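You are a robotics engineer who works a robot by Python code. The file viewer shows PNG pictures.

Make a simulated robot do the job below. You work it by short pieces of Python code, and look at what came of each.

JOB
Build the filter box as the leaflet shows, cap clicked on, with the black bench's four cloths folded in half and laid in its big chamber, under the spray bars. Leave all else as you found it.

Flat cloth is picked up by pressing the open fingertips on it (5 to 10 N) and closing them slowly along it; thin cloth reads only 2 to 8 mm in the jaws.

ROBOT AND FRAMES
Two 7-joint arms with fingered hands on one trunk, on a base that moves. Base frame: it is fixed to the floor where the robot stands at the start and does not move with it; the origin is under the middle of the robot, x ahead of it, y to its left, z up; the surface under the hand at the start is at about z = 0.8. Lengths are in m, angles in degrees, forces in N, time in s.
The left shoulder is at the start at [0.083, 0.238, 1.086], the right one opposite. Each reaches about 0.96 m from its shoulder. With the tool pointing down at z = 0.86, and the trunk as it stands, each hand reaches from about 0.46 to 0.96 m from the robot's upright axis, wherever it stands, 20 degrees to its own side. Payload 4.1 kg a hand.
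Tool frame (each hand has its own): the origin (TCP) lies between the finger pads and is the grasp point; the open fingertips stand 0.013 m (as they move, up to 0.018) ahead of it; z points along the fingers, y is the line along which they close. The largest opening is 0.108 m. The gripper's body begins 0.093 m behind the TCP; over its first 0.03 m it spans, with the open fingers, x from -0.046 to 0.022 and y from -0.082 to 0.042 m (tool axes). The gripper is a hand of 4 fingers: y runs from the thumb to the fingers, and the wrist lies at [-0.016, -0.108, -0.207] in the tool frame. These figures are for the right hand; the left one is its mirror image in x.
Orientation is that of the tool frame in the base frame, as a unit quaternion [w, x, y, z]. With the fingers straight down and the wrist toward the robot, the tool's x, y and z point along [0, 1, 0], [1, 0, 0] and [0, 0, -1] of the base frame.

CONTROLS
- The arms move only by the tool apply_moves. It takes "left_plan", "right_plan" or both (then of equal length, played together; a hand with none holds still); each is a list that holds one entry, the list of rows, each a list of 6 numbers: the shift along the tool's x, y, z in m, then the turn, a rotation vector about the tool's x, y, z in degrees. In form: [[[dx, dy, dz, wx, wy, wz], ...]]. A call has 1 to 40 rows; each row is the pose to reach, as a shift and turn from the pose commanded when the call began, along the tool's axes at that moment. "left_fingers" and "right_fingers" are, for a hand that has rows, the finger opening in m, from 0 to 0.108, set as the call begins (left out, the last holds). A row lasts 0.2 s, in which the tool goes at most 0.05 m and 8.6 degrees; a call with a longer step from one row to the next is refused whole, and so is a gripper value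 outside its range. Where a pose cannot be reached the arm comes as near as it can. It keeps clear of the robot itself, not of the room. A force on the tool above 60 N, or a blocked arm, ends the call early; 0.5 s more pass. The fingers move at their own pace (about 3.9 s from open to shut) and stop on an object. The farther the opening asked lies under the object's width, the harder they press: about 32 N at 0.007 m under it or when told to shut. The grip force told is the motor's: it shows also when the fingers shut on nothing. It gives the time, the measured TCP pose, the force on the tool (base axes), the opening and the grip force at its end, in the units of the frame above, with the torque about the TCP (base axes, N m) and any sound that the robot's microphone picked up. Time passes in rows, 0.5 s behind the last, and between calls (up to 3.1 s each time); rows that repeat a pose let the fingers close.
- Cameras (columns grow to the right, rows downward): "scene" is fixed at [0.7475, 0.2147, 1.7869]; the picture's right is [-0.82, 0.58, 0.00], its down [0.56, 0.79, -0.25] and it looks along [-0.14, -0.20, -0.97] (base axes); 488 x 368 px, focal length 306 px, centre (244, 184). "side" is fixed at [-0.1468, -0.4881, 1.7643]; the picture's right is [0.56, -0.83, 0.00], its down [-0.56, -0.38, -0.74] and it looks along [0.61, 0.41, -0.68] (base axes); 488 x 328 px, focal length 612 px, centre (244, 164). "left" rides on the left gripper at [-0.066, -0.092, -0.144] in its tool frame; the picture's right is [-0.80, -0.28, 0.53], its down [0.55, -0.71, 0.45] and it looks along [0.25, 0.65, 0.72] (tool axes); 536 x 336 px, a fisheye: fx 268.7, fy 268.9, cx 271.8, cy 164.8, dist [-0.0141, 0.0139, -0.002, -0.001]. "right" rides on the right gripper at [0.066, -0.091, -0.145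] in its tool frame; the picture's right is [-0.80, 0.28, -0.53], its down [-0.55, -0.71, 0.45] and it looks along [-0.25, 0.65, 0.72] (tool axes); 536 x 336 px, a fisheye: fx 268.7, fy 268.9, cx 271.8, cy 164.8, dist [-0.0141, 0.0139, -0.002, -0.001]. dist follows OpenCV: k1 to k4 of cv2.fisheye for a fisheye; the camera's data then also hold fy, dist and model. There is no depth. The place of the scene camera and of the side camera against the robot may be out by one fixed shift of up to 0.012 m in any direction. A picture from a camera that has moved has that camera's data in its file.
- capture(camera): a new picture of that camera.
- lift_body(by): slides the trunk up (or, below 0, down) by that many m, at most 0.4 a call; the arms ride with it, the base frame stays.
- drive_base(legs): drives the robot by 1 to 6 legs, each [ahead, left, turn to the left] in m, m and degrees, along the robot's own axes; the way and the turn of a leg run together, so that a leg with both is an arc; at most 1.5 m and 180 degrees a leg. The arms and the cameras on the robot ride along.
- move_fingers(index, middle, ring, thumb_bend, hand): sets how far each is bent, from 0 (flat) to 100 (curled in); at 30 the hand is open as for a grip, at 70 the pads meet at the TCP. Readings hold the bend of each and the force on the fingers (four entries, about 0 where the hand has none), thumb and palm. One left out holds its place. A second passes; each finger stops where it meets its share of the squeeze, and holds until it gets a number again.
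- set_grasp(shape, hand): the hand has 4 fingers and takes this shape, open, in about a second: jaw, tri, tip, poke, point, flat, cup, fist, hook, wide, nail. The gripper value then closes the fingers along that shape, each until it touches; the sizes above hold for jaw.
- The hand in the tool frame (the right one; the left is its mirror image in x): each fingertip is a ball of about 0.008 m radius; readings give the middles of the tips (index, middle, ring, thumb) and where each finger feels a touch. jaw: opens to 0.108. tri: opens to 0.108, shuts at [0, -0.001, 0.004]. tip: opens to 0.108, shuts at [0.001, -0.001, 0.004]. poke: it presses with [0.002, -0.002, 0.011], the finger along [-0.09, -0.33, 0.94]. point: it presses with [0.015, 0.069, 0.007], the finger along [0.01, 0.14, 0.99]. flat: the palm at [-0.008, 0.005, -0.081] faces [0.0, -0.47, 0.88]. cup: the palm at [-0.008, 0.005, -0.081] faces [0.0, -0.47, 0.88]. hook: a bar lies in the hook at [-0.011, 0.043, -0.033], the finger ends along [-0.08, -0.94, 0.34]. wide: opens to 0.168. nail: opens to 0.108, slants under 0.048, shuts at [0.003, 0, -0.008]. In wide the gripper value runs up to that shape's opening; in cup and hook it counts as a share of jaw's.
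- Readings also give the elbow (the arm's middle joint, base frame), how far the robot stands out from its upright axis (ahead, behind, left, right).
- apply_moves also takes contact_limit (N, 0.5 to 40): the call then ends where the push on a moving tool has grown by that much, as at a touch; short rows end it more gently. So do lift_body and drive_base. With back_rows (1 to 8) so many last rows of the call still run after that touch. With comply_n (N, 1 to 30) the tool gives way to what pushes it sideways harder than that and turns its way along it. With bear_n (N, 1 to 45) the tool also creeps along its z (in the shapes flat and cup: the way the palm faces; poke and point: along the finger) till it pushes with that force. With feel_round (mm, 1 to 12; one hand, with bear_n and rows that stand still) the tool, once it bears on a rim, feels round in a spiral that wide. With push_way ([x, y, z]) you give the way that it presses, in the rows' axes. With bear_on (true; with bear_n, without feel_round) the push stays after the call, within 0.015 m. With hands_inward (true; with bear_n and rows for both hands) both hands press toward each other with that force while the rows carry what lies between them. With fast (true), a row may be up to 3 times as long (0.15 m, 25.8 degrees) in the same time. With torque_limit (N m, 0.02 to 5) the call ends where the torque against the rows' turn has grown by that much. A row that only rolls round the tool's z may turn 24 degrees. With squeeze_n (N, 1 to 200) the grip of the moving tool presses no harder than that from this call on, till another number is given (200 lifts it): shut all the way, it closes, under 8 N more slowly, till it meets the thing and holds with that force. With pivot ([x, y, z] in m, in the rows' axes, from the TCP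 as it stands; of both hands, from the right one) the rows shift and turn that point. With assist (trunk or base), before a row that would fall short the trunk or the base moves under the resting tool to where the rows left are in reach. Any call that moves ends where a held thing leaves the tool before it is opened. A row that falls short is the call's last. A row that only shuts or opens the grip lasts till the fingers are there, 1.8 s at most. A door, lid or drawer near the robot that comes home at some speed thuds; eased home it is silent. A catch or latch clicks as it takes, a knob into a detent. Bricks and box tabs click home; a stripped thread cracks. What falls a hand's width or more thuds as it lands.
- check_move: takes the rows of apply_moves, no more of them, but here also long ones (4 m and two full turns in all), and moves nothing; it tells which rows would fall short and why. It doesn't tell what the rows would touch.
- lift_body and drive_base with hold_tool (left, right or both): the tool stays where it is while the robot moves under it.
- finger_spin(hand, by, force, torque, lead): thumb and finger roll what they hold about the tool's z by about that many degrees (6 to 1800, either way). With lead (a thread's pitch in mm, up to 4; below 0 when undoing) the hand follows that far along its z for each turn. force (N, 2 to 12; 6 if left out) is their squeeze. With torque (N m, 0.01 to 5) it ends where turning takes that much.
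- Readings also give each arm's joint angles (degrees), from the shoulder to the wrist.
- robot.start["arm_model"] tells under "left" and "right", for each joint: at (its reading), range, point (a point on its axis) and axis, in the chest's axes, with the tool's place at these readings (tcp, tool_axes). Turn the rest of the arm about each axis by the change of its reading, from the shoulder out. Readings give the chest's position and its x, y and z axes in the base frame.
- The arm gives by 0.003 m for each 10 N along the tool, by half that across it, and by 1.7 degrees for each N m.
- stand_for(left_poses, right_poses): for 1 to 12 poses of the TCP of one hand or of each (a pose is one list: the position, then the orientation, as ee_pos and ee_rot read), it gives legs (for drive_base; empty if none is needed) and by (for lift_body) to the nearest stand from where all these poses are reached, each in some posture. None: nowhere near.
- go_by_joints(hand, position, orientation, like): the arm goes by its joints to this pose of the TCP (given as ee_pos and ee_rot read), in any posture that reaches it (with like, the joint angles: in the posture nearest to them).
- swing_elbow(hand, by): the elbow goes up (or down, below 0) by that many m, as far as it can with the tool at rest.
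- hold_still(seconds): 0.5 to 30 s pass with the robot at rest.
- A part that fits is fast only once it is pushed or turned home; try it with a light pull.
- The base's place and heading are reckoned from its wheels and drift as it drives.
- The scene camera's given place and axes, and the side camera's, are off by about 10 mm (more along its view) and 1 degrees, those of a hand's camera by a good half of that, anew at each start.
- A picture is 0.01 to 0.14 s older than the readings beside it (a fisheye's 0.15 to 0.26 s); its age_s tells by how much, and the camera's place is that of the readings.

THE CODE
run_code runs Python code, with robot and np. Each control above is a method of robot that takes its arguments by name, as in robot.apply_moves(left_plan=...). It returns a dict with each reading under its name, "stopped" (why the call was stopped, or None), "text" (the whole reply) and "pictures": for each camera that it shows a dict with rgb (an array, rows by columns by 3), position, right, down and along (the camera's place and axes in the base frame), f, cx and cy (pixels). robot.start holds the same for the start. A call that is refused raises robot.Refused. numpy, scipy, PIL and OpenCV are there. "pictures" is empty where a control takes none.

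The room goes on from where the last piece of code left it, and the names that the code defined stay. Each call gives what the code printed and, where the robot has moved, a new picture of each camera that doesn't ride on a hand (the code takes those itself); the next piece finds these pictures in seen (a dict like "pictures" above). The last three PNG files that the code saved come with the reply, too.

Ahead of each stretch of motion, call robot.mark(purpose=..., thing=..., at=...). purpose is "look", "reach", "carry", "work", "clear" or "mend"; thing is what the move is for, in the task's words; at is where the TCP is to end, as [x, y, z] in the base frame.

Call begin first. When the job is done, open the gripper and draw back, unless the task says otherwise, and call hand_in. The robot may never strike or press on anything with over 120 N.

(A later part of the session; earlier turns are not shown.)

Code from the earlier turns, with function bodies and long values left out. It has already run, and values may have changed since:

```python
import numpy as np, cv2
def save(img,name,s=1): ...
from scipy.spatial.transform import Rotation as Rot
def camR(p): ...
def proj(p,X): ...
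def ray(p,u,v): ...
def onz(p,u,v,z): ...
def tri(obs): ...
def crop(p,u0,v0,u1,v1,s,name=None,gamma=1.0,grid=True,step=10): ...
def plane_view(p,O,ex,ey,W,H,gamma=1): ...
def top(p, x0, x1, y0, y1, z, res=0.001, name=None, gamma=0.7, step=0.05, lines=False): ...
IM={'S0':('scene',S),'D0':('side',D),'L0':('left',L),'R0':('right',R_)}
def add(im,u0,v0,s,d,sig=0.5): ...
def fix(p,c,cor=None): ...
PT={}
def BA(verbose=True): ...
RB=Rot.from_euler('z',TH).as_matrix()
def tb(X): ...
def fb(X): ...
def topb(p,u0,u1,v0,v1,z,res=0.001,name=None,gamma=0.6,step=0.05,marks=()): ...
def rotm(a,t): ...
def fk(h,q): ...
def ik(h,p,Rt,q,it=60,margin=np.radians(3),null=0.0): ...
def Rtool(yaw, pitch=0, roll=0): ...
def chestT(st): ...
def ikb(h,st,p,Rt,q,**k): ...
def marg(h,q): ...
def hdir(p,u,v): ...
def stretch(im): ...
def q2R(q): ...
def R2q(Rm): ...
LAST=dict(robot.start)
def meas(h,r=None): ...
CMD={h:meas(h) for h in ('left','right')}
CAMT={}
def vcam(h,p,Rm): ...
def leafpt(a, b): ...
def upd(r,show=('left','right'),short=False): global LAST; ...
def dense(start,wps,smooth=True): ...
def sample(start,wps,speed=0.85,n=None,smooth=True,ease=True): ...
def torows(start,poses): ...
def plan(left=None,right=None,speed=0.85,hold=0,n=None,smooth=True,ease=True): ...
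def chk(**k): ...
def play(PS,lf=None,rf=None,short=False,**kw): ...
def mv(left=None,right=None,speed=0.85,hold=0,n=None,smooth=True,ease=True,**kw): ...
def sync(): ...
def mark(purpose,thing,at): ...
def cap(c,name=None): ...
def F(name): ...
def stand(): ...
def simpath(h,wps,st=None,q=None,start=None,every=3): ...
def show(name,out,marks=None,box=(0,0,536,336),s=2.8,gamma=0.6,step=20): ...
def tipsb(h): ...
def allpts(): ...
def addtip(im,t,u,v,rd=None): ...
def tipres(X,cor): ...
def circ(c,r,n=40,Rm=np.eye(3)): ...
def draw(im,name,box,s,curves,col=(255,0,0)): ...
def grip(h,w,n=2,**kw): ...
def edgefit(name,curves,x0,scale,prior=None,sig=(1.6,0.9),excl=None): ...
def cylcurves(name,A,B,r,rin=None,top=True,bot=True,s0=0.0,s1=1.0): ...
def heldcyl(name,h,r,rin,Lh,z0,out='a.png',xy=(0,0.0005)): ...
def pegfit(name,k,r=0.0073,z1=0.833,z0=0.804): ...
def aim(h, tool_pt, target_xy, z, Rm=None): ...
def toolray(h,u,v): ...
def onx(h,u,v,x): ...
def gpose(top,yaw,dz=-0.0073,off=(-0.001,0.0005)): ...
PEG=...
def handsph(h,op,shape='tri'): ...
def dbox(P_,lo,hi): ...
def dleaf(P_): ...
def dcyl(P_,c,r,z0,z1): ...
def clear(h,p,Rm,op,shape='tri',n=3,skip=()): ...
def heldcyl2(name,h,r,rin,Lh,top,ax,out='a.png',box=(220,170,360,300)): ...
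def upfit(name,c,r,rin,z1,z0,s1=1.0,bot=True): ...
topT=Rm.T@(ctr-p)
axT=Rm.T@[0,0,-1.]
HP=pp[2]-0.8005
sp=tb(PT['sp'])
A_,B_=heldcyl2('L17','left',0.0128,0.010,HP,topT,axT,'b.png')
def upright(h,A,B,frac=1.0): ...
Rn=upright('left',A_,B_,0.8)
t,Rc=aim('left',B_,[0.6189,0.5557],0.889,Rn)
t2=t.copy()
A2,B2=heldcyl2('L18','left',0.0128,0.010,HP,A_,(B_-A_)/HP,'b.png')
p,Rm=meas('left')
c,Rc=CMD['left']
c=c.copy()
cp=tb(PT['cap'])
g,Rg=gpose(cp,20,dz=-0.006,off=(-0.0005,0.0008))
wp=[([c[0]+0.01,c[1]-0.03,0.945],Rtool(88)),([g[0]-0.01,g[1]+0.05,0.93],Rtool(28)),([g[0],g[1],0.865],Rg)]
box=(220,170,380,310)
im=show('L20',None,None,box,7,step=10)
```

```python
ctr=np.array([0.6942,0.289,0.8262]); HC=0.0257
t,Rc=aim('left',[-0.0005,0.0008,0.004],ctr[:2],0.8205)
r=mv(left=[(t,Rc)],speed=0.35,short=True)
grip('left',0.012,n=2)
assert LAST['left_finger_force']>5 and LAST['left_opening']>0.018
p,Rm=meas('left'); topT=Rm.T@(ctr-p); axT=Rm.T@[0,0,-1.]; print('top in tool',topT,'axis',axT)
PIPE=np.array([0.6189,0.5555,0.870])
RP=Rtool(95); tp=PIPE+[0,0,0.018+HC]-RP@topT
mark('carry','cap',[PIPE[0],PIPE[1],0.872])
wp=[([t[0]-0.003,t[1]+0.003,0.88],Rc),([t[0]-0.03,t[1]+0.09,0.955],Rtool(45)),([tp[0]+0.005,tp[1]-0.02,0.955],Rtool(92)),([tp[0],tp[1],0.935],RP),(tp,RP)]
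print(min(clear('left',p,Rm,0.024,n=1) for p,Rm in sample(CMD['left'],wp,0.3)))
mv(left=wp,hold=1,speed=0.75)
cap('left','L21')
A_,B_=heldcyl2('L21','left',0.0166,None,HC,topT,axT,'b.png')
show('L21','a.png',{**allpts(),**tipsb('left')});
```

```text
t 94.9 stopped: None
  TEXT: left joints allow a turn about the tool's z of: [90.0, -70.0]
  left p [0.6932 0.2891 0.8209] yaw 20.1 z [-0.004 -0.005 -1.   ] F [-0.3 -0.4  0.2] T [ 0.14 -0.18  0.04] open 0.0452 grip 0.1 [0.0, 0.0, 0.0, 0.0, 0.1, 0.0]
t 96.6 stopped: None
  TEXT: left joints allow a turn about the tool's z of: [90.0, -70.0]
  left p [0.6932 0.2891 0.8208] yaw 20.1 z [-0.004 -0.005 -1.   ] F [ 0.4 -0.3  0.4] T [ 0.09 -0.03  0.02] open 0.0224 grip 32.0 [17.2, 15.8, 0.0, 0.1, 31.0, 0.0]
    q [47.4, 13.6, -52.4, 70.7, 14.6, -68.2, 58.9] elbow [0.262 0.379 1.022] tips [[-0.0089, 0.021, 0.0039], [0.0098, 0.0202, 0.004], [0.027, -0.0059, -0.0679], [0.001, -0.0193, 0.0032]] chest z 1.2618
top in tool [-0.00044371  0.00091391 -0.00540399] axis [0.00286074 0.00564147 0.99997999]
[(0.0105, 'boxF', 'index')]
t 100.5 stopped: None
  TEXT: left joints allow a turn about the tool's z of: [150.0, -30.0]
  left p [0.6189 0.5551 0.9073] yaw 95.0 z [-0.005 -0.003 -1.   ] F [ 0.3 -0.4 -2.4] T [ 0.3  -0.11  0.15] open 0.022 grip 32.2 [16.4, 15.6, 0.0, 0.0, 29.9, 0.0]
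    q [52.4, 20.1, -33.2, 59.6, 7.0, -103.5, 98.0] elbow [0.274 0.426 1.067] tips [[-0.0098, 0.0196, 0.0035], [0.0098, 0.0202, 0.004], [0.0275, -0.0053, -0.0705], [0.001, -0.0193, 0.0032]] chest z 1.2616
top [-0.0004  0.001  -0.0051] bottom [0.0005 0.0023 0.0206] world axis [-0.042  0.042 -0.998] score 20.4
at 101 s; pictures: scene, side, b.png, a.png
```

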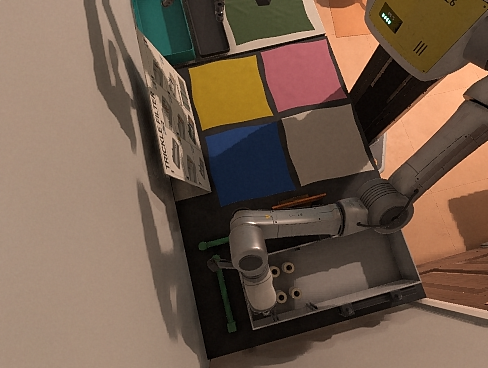

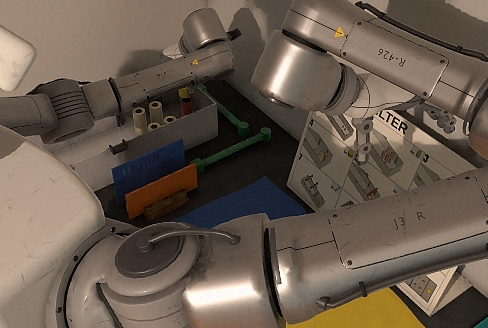

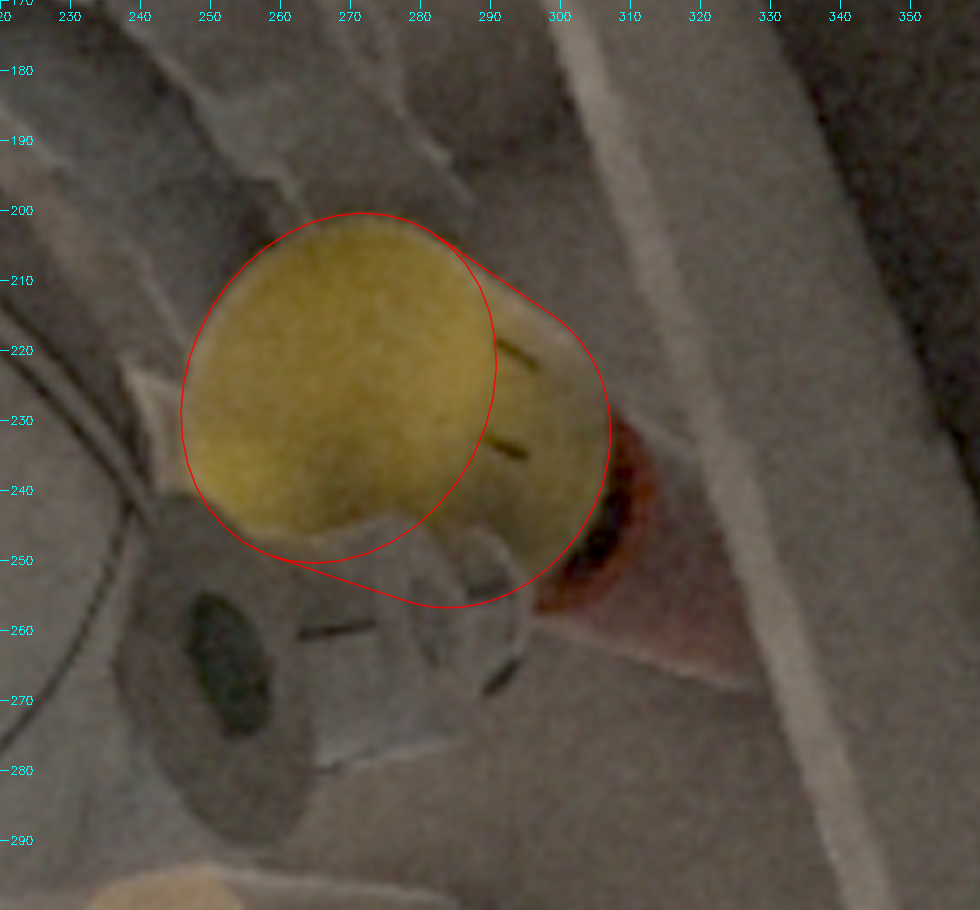

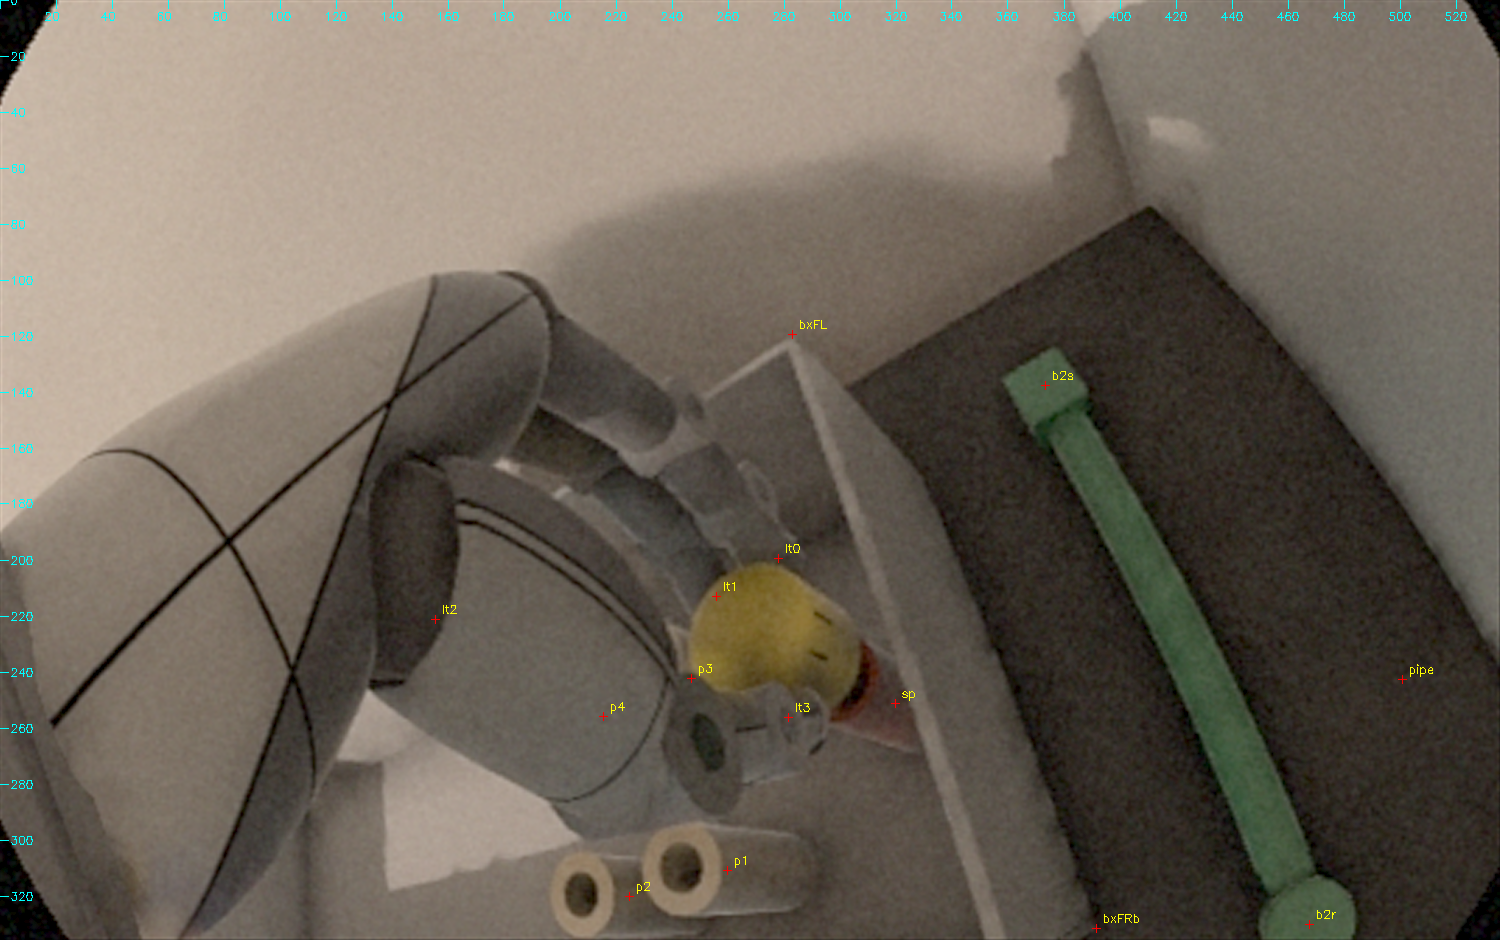

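```python
Bc=np.array([0.0001,0.0016,0.0205])
t,Rc=aim('left',Bc,PIPE[:2],0.895)
mv(left=[(t,Rc)],speed=0.3,short=True)
t2=t.copy(); t2[2]=0.864
r=mv(left=[(t2,Rc)],n=10,ease=False,contact_limit=9)
cap('left','L22'); box=(220,170,360,300); im=show('L22','b.png',None,box,7,step=10)
```

```text
t 101.2 stopped: None
  TEXT: left joints allow a turn about the tool's z of: [150.0, -30.0]
  left p [0.6189 0.5531 0.895 ] yaw 95.0 z [-0.005 -0.003 -1.   ] F [ 0.7  0.2 -1.3] T [ 0.1  -0.08  0.04] open 0.0213 grip 32.2 [14.3, 12.8, 0.1, 0.0, 30.0, 0.0]
t 102.8 stopped: stopped in row 6 (left hand): the force on the tool changed by as much as was asked; the commanded pose now lies on the row's line, as far along as the tool got
  TEXT: left joints allow a turn about the tool's z of: [150.0, -30.0] | stopped in row 6 (left hand): the force on the tool changed by as much as was asked; the commanded pose now lies on the row's line, as far along as the tool got
  left p [0.6194 0.5538 0.8888] yaw 95.0 z [-0.003  0.005 -1.   ] F [ 0.5 -1.6  0.7] T [ 0.41 -0.07  0.06] open 0.0217 grip 33.2 [16.0, 14.9, 0.0, 0.0, 30.3, 0.2]
    q [51.7, 19.2, -33.8, 57.6, 6.0, -101.3, 98.8] elbow [0.273 0.421 1.061] tips [[-0.0103, 0.0207, 0.0031], [0.0088, 0.0201, 0.0042], [0.0275, -0.0053, -0.0705], [0.0008, -0.0202, 0.0032]] chest z 1.2615
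at 103 s; pictures: scene, side, b.png
```

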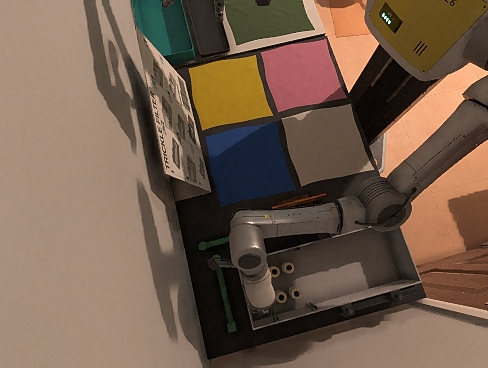

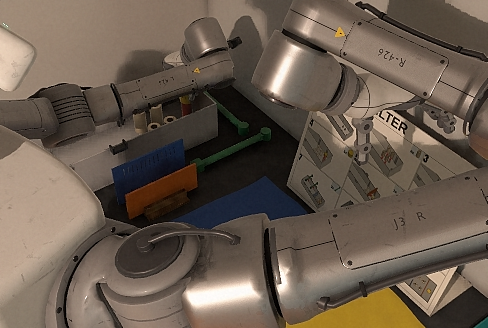

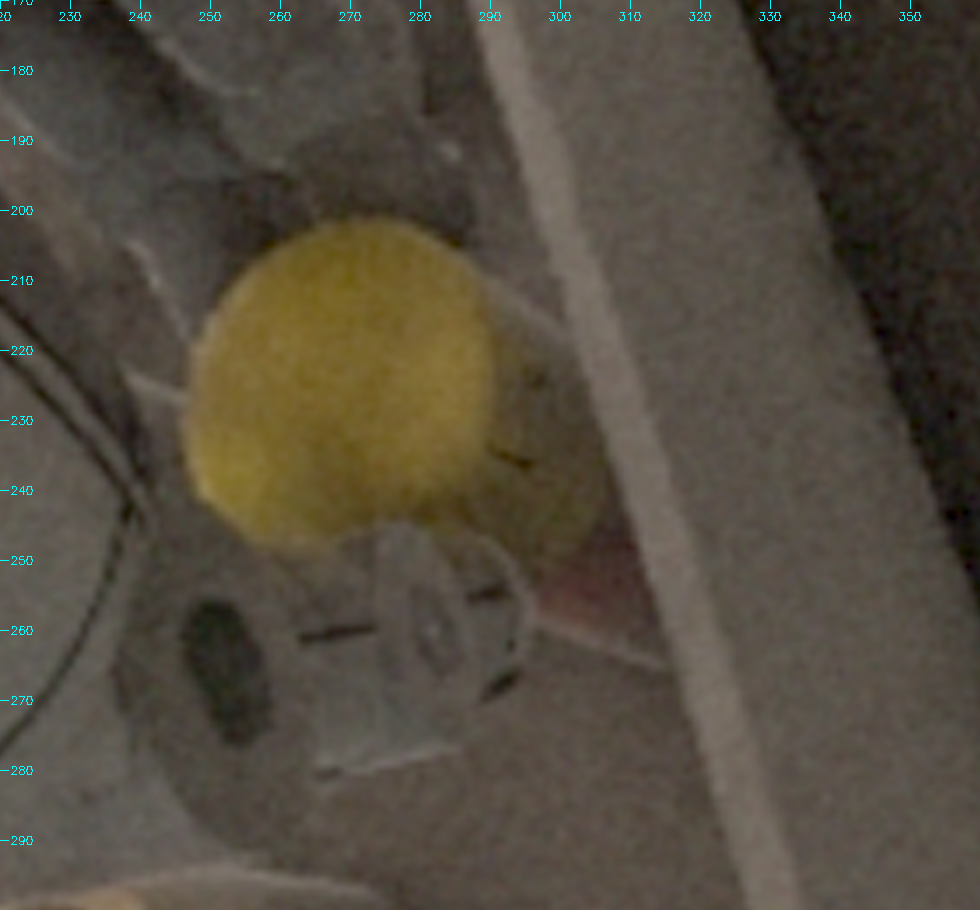

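```python
mark('work','cap',[PIPE[0],PIPE[1],0.875])
r=play({'left':[CMD['left']]*3},bear_n=25,feel_round=2)
print(r['text'])
cap('left','L23'); box=(220,170,360,300); im=show('L23','b.png',None,box,7,step=10)
```

```text
t 119.7 stopped: None
  TEXT: left joints allow a turn about the tool's z of: [150.0, -30.0] | the left tool went since the first touch: [-0.001, -0.0003, 0.0001]
  left p [0.6181 0.5533 0.8887] yaw 95.0 z [-0.002  0.008 -1.   ] F [2.6 0.3 4.9] T [0.23 0.22 0.24] open 0.0224 grip 32.2 [20.8, 17.0, 0.0, 0.0, 30.8, 0.0]
    q [51.2, 18.5, -32.4, 57.6, 4.4, -101.3, 98.1] elbow [0.272 0.417 1.058] tips [[-0.0093, 0.0193, 0.0048], [0.009, 0.0195, 0.0044], [0.0275, -0.0053, -0.0705], [0.0008, -0.0202, 0.0032]] chest z 1.2617
time_s: 119.7
left_ee_pos: [0.7738, 0.2991, 0.8887]
left_ee_rot: [0.0, 0.137, 0.991, 0.004]
left_ft_force: [2.5, -0.6, 4.9]
left_mean force: [0.8, -0.28, 3.26]
left_ft_torque: [0.29, 0.13, 0.24]
left_opening: 0.0224
left_finger_force: 32.2
left_shape: tri
left_bend: [62.0, 62.0, 100.0, 60.0]
left_finger forces: [20.8, 17.0, 0.0, 0.0, 30.8, 0.0]
left_fingertips: [[-0.0093, 0.0193, 0.0048], [0.009, 0.0195, 0.0044], [0.0275, -0.0053, -0.0705], [0.0008, -0.0202, 0.0032]]
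left_touch: [[-0.0068, 0.0148, 0.0036], [0.0066, 0.0151, 0.0042], -, [-0.0005, -0.0152, 0.0032]]
left_joint angles: [51.2, 18.5, -32.4, 57.6, 4.4, -101.3, 98.1]
left_elbow: [0.402, 0.294, 1.058]
right_ee_pos: [0.5281, -0.2978, 1.2053]
right_ee_rot: [0.172, 0.892, 0.41, 0.08]
right_ft_force: [0.7, -0.1, -0.3]
right_mean force: [0.66, 0.06, -0.51]
right_ft_torque: [0.04, -0.07, 0.07]
right_opening: 0.1079
right_finger_force: 0.0
right_shape: jaw
right_bend: [30.0, 30.0, 30.0, 30.0]
right_finger forces: [0.0, 0.0, 0.0, 0.0, 0.0, 0.0]
right_fingertips: [[0.0087, 0.0607, 0.004], [-0.0098, 0.0624, 0.0032], [-0.0285, 0.0619, 0.0004], [-0.0073, -0.0619, 0.0019]]
right_joint angles: [92.7, 74.7, -66.7, 132.6, -123.3, 115.3, -74.1]
right_elbow: [0.321, -0.519, 1.397]
left joints allow a turn about the tool's z of: [150.0, -30.0]
the left tool went since the first touch: [-0.001, -0.0003, 0.0001]
trunk travel left (down, up): [-0.769, 0.171]
robot x, y, heading: [0.0007, -0.0002, 0.2]
stands out: [0.82, 0.29, 0.38, 0.59]
chest position: [0.0049, -0.0011, 1.2617]
chest axes: [[1.0, 0.0, -0.0038], [0.0, 1.0, 0.0009], [0.0038, -0.0009, 1.0]]
at 120 s; pictures: scene, side, b.png
```

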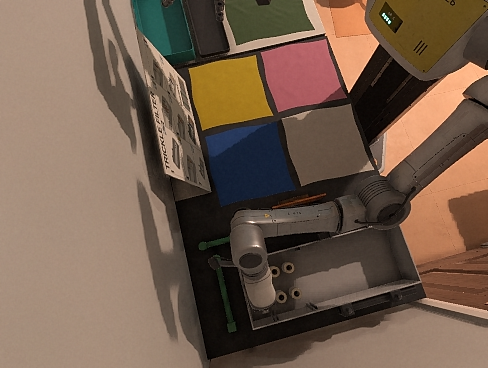

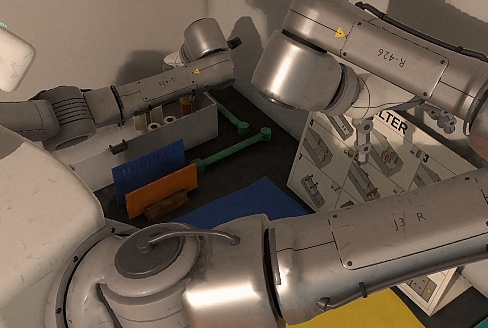

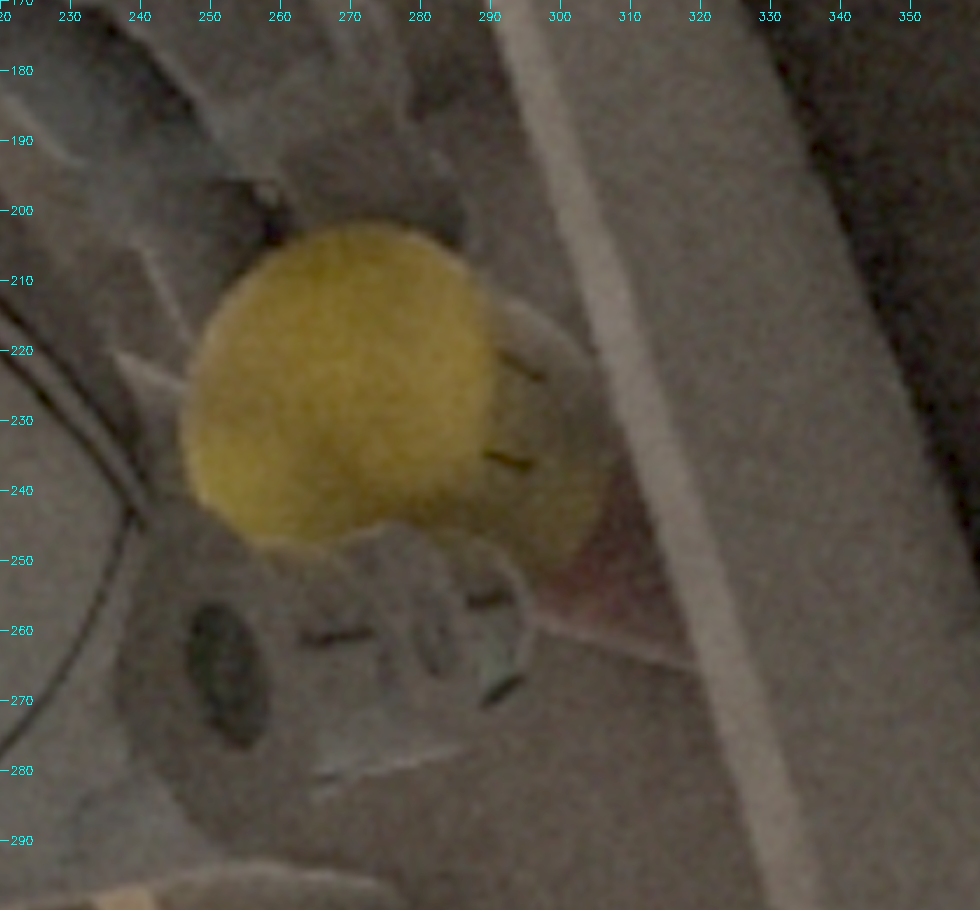

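```python
p,Rm=meas('left')
box=(240,195,330,275); ims=[]
for nm in ('L23',):
    im=show(nm,None,None,box,12,0.45,step=10); im=np.clip((im-im.mean())*1.6+128,0,255).astype(np.uint8); raw=im.copy()
    draw(im,nm,box,12,cylcurves(nm,PIPE,PIPE*[1,1,0]+[0,0,0.8045],0.0128,None))
    draw(im,nm,box,12,cylcurves(nm,p+Rm@A_,p+Rm@np.array([0.0001,0.0016,0.0205]),0.0166,None),(0,255,0))
save(im,'a.png'); save(raw,'b.png'); print(p+Rm@A_,p+Rm@Bc)
cap('side','D23'); box=(170,85,205,120); im=show('D23',None,None,box,22,0.5,step=10); raw=im.copy()
draw(im,'D23',box,22,cylcurves('D23',PIPE,PIPE*[1,1,0]+[0,0,0.8045],0.0128,None)); draw(im,'D23',box,22,cylcurves('D23',p+Rm@A_,p+Rm@Bc,0.0166,None),(0,255,0))
save(np.hstack([raw,im]),'c.png')
```

```text
[0.61840595 0.55430066 0.8937909 ] [0.61784797 0.5550553  0.86821344]
at 120 s; pictures: a.png, b.png, c.png
```

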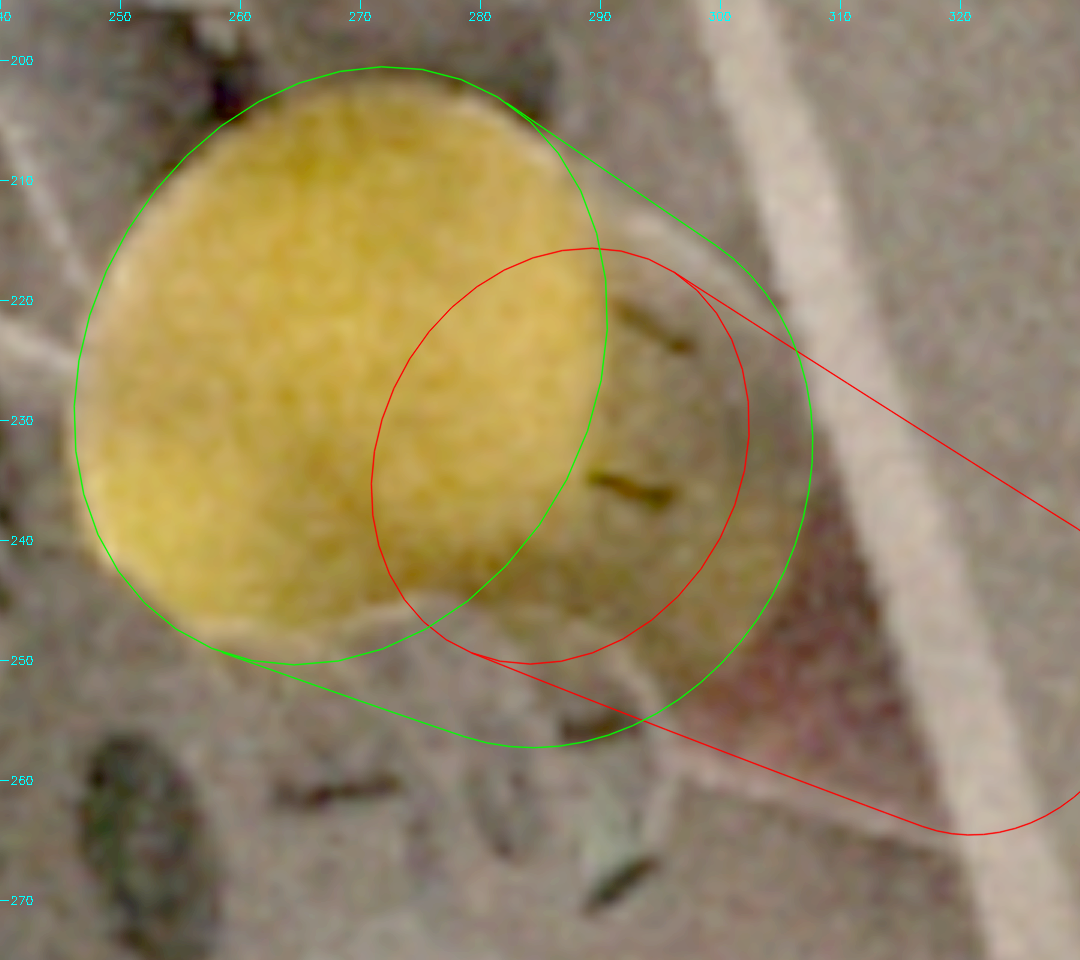

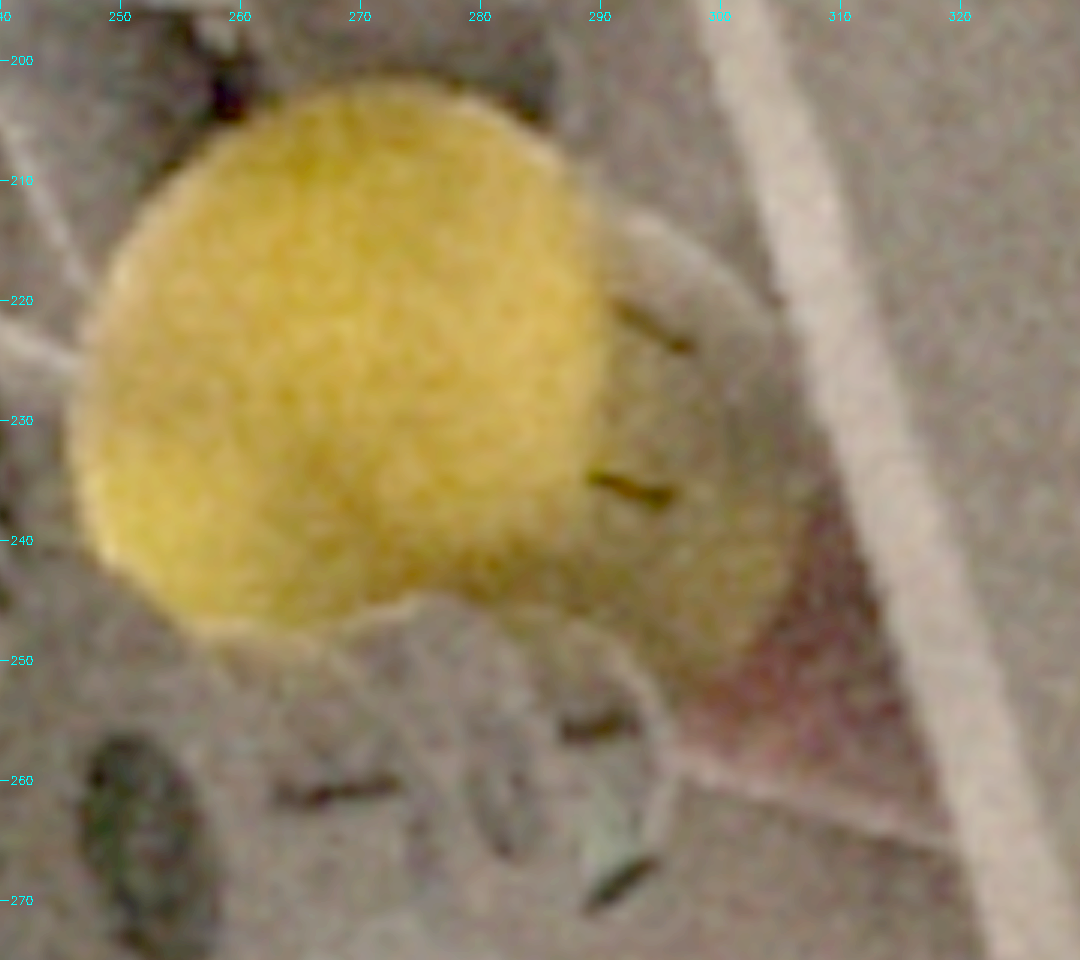

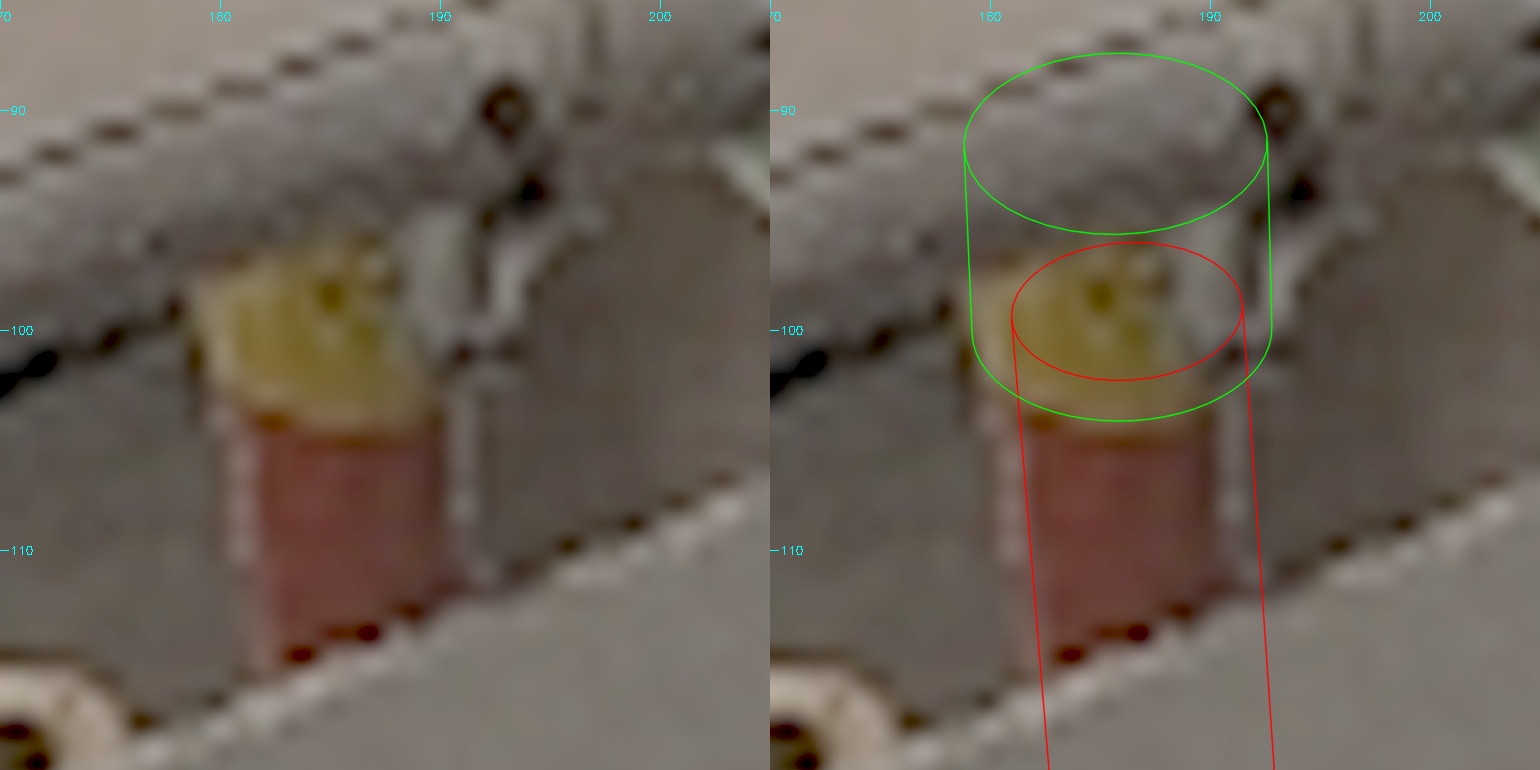

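```python
def enh(nm,box,s,g=0.5,k=1.6):
    im=show(nm,None,None,box,s,g,step=10); return np.clip((im-im.mean())*k+128,0,255).astype(np.uint8)
def camtool(nm,h='left'):
    c=IM[nm][1]; Rm=RB.T@camR(c)@CAMT[h][1].T; return tb(c['position'])-Rm@CAMT[h][0],Rm
box=(240,195,335,275)
p21,R21=camtool('L21'); print(p21)
im=enh('L21',box,12); save(im,'b.png')
draw(im,'L21',box,12,cylcurves('L21',PIPE,PIPE*[1,1,0]+[0,0,0.8045],0.0128,0.01))
draw(im,'L21',box,12,cylcurves('L21',p21+R21@topT,p21+R21@(topT+axT*HC),0.0164,None),(0,255,0)); save(im,'a.png')
box=(280,220,345,280); im=enh('L19',box,12); raw=im.copy(); draw(im,'L19',box,12,cylcurves('L19',PIPE,PIPE*[1,1,0]+[0,0,0.8045],0.0128,0.01)); save(np.hstack([raw,im]),'c.png')
```

```text
[0.61849732 0.55432447 0.90724084]
at 120 s; pictures: b.png, a.png, c.png
```

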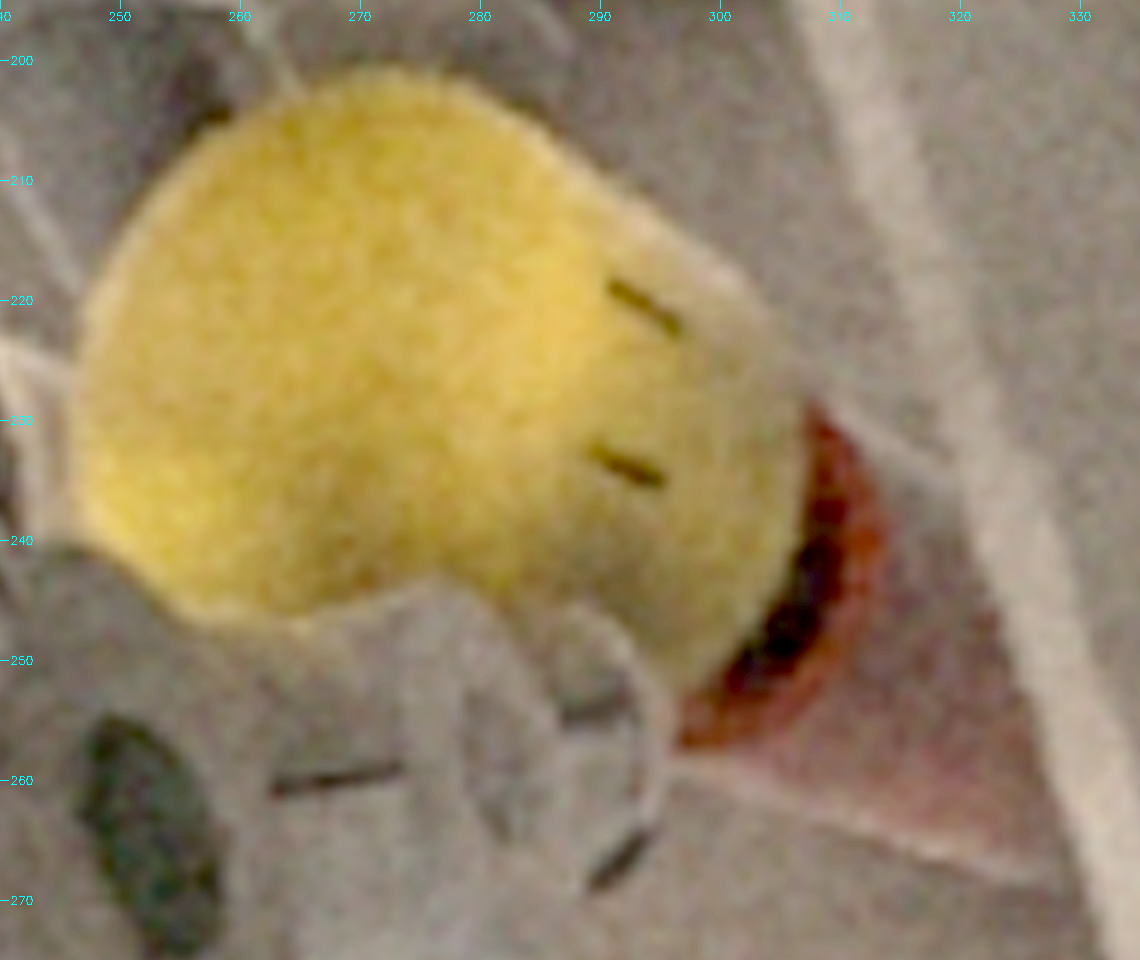

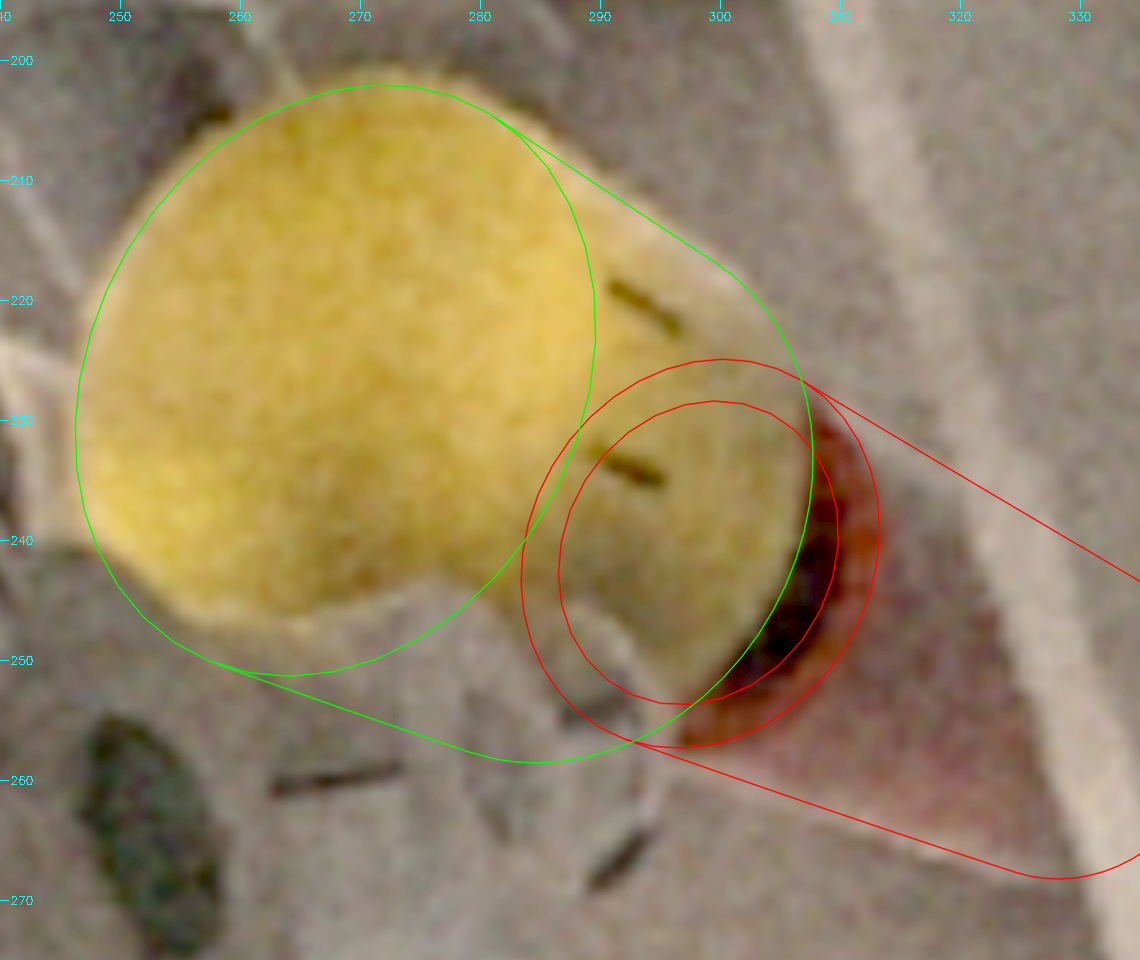

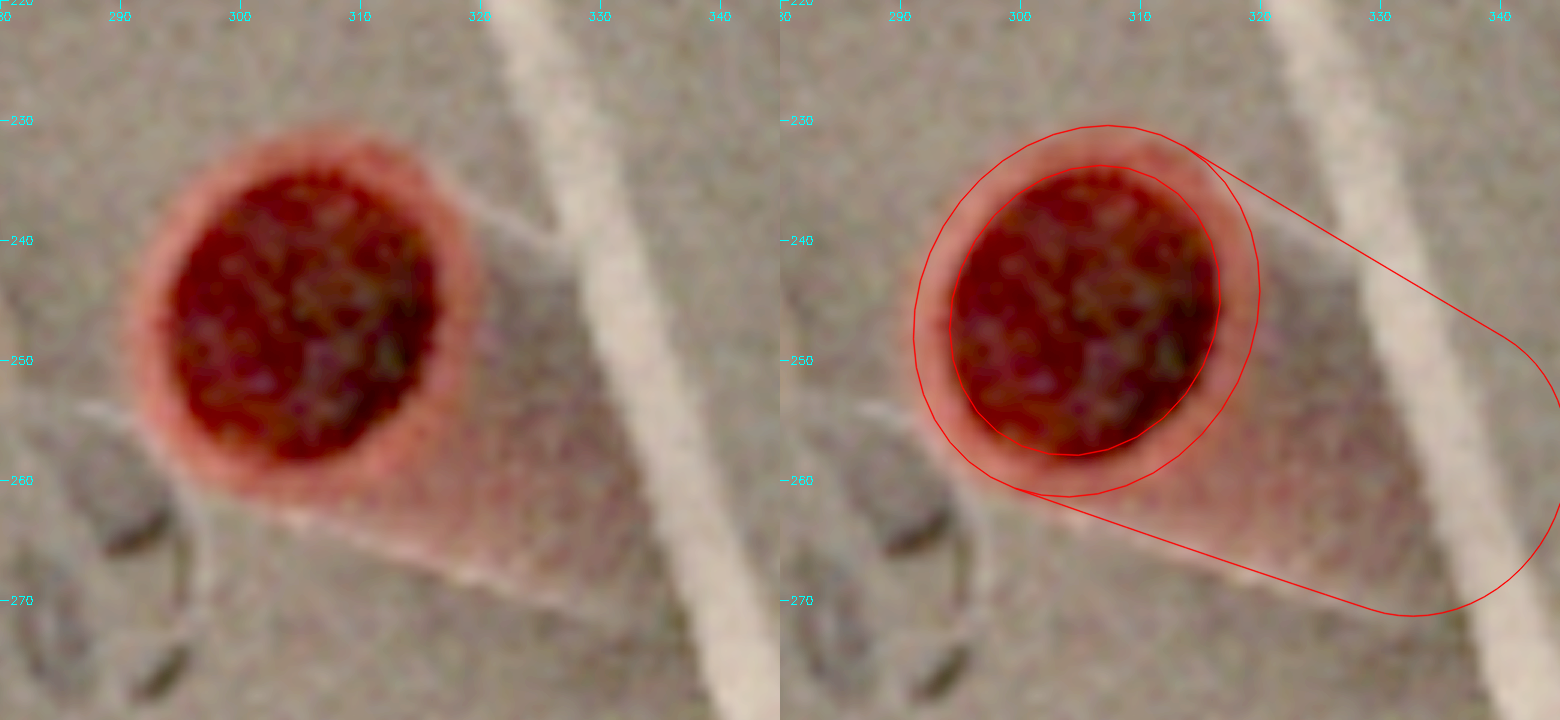

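```python
p,Rm=CMD['left']; t=p+[0.0008,0.0005,0]
r=play({'left':[(t,Rtool(95))]*8},bear_n=25)
print(LAST.get('left_mean force'))
cap('left','L24'); box=(220,170,360,300); im=show('L24','b.png',None,box,7,step=10)
```

```text
t 121.8 stopped: None
  TEXT: left joints allow a turn about the tool's z of: [150.0, -30.0]
  left p [0.6194 0.5536 0.8848] yaw 94.8 z [ 0.001  0.006 -1.   ] F [ 3.6  0.4 24.2] T [0.56 0.38 0.24] open 0.0224 grip 32.1 [16.7, 19.3, 0.0, 0.0, 33.3, 0.0]
    q [51.5, 18.2, -32.5, 55.8, 4.3, -99.7, 98.2] elbow [0.274 0.415 1.059] tips [[-0.0111, 0.0182, 0.0038], [0.0115, 0.0181, 0.0033], [0.0275, -0.0053, -0.0705], [0.0008, -0.0202, 0.0032]] chest z 1.2617
[3.64, -0.63, 21.55]
at 122 s; pictures: scene, side, b.png
```

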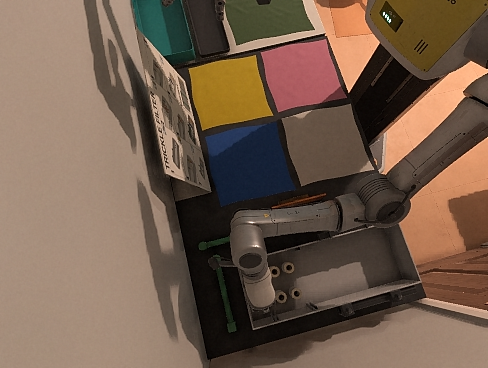

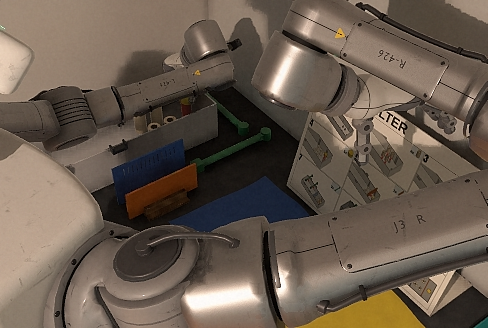

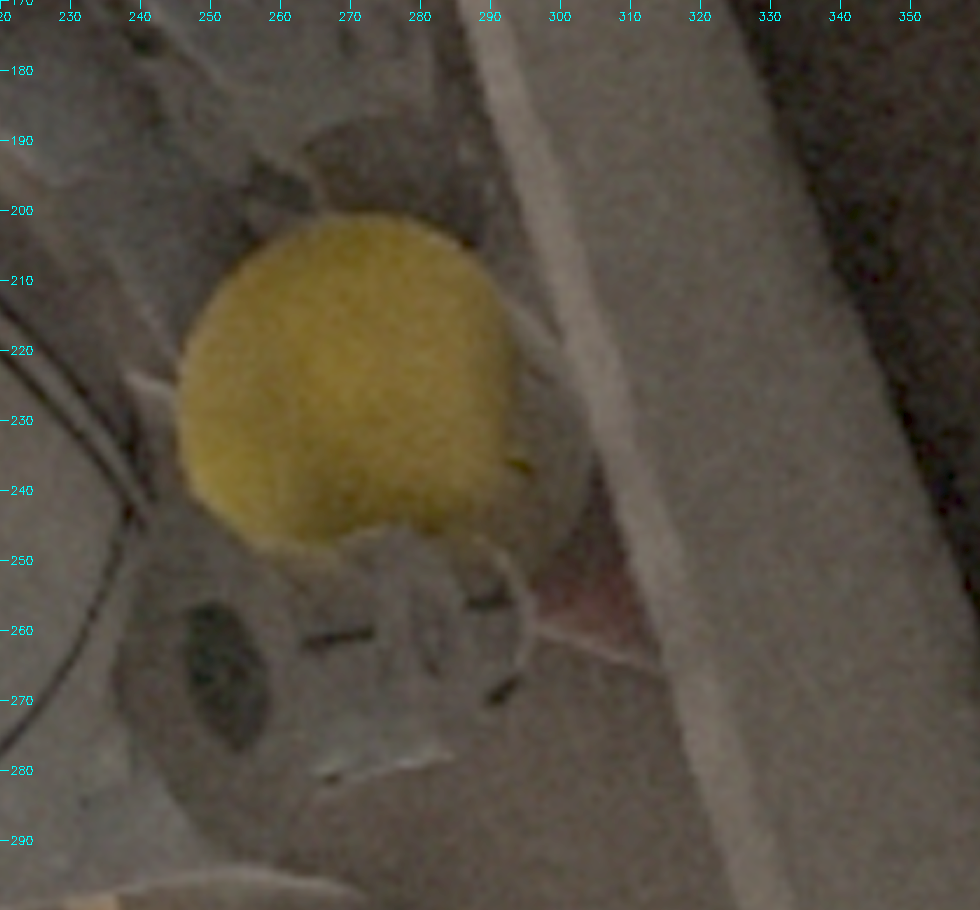

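```python
cap('side','D24')
mark('mend','cap',[PIPE[0],PIPE[1],0.90])
p,Rm=meas('left'); print('cmd',CMD['left'][0])
r=mv(left=[(p+[0,0,0.016],Rtool(95))],n=3,hold=1)
cap('left','L25'); cap('side','D25'); cap('scene','S25')
box=(235,190,335,280); a=enh('L25',box,11); save(a,'a.png'); save(enh('L24',box,11),'b.png')
box=(170,80,205,120); save(np.hstack([show(n,None,None,box,20,0.5,step=10) for n in ('D24','D25')]),'c.png')
```

```text
cmd [0.61940904 0.55358257 0.8848    ]
t 123.3 stopped: None
  TEXT: left joints allow a turn about the tool's z of: [150.0, -30.0]
  left p [0.6185 0.5538 0.8875] yaw 94.9 z [-0.002 -0.011 -1.   ] F [ 2.  -0.8  0.3] T [0.25 0.27 0.24] open 0.0217 grip 31.8 [15.7, 12.3, 0.1, 0.0, 29.4, 0.0]
    q [51.3, 18.5, -31.6, 57.4, 4.8, -101.1, 97.5] elbow [0.273 0.417 1.058] tips [[-0.0117, 0.0185, 0.0041], [0.0118, 0.0188, 0.0042], [0.0275, -0.0053, -0.0705], [0.0008, -0.0202, 0.0032]] chest z 1.2616
at 123 s; pictures: scene, side, a.png, b.png, c.png
```

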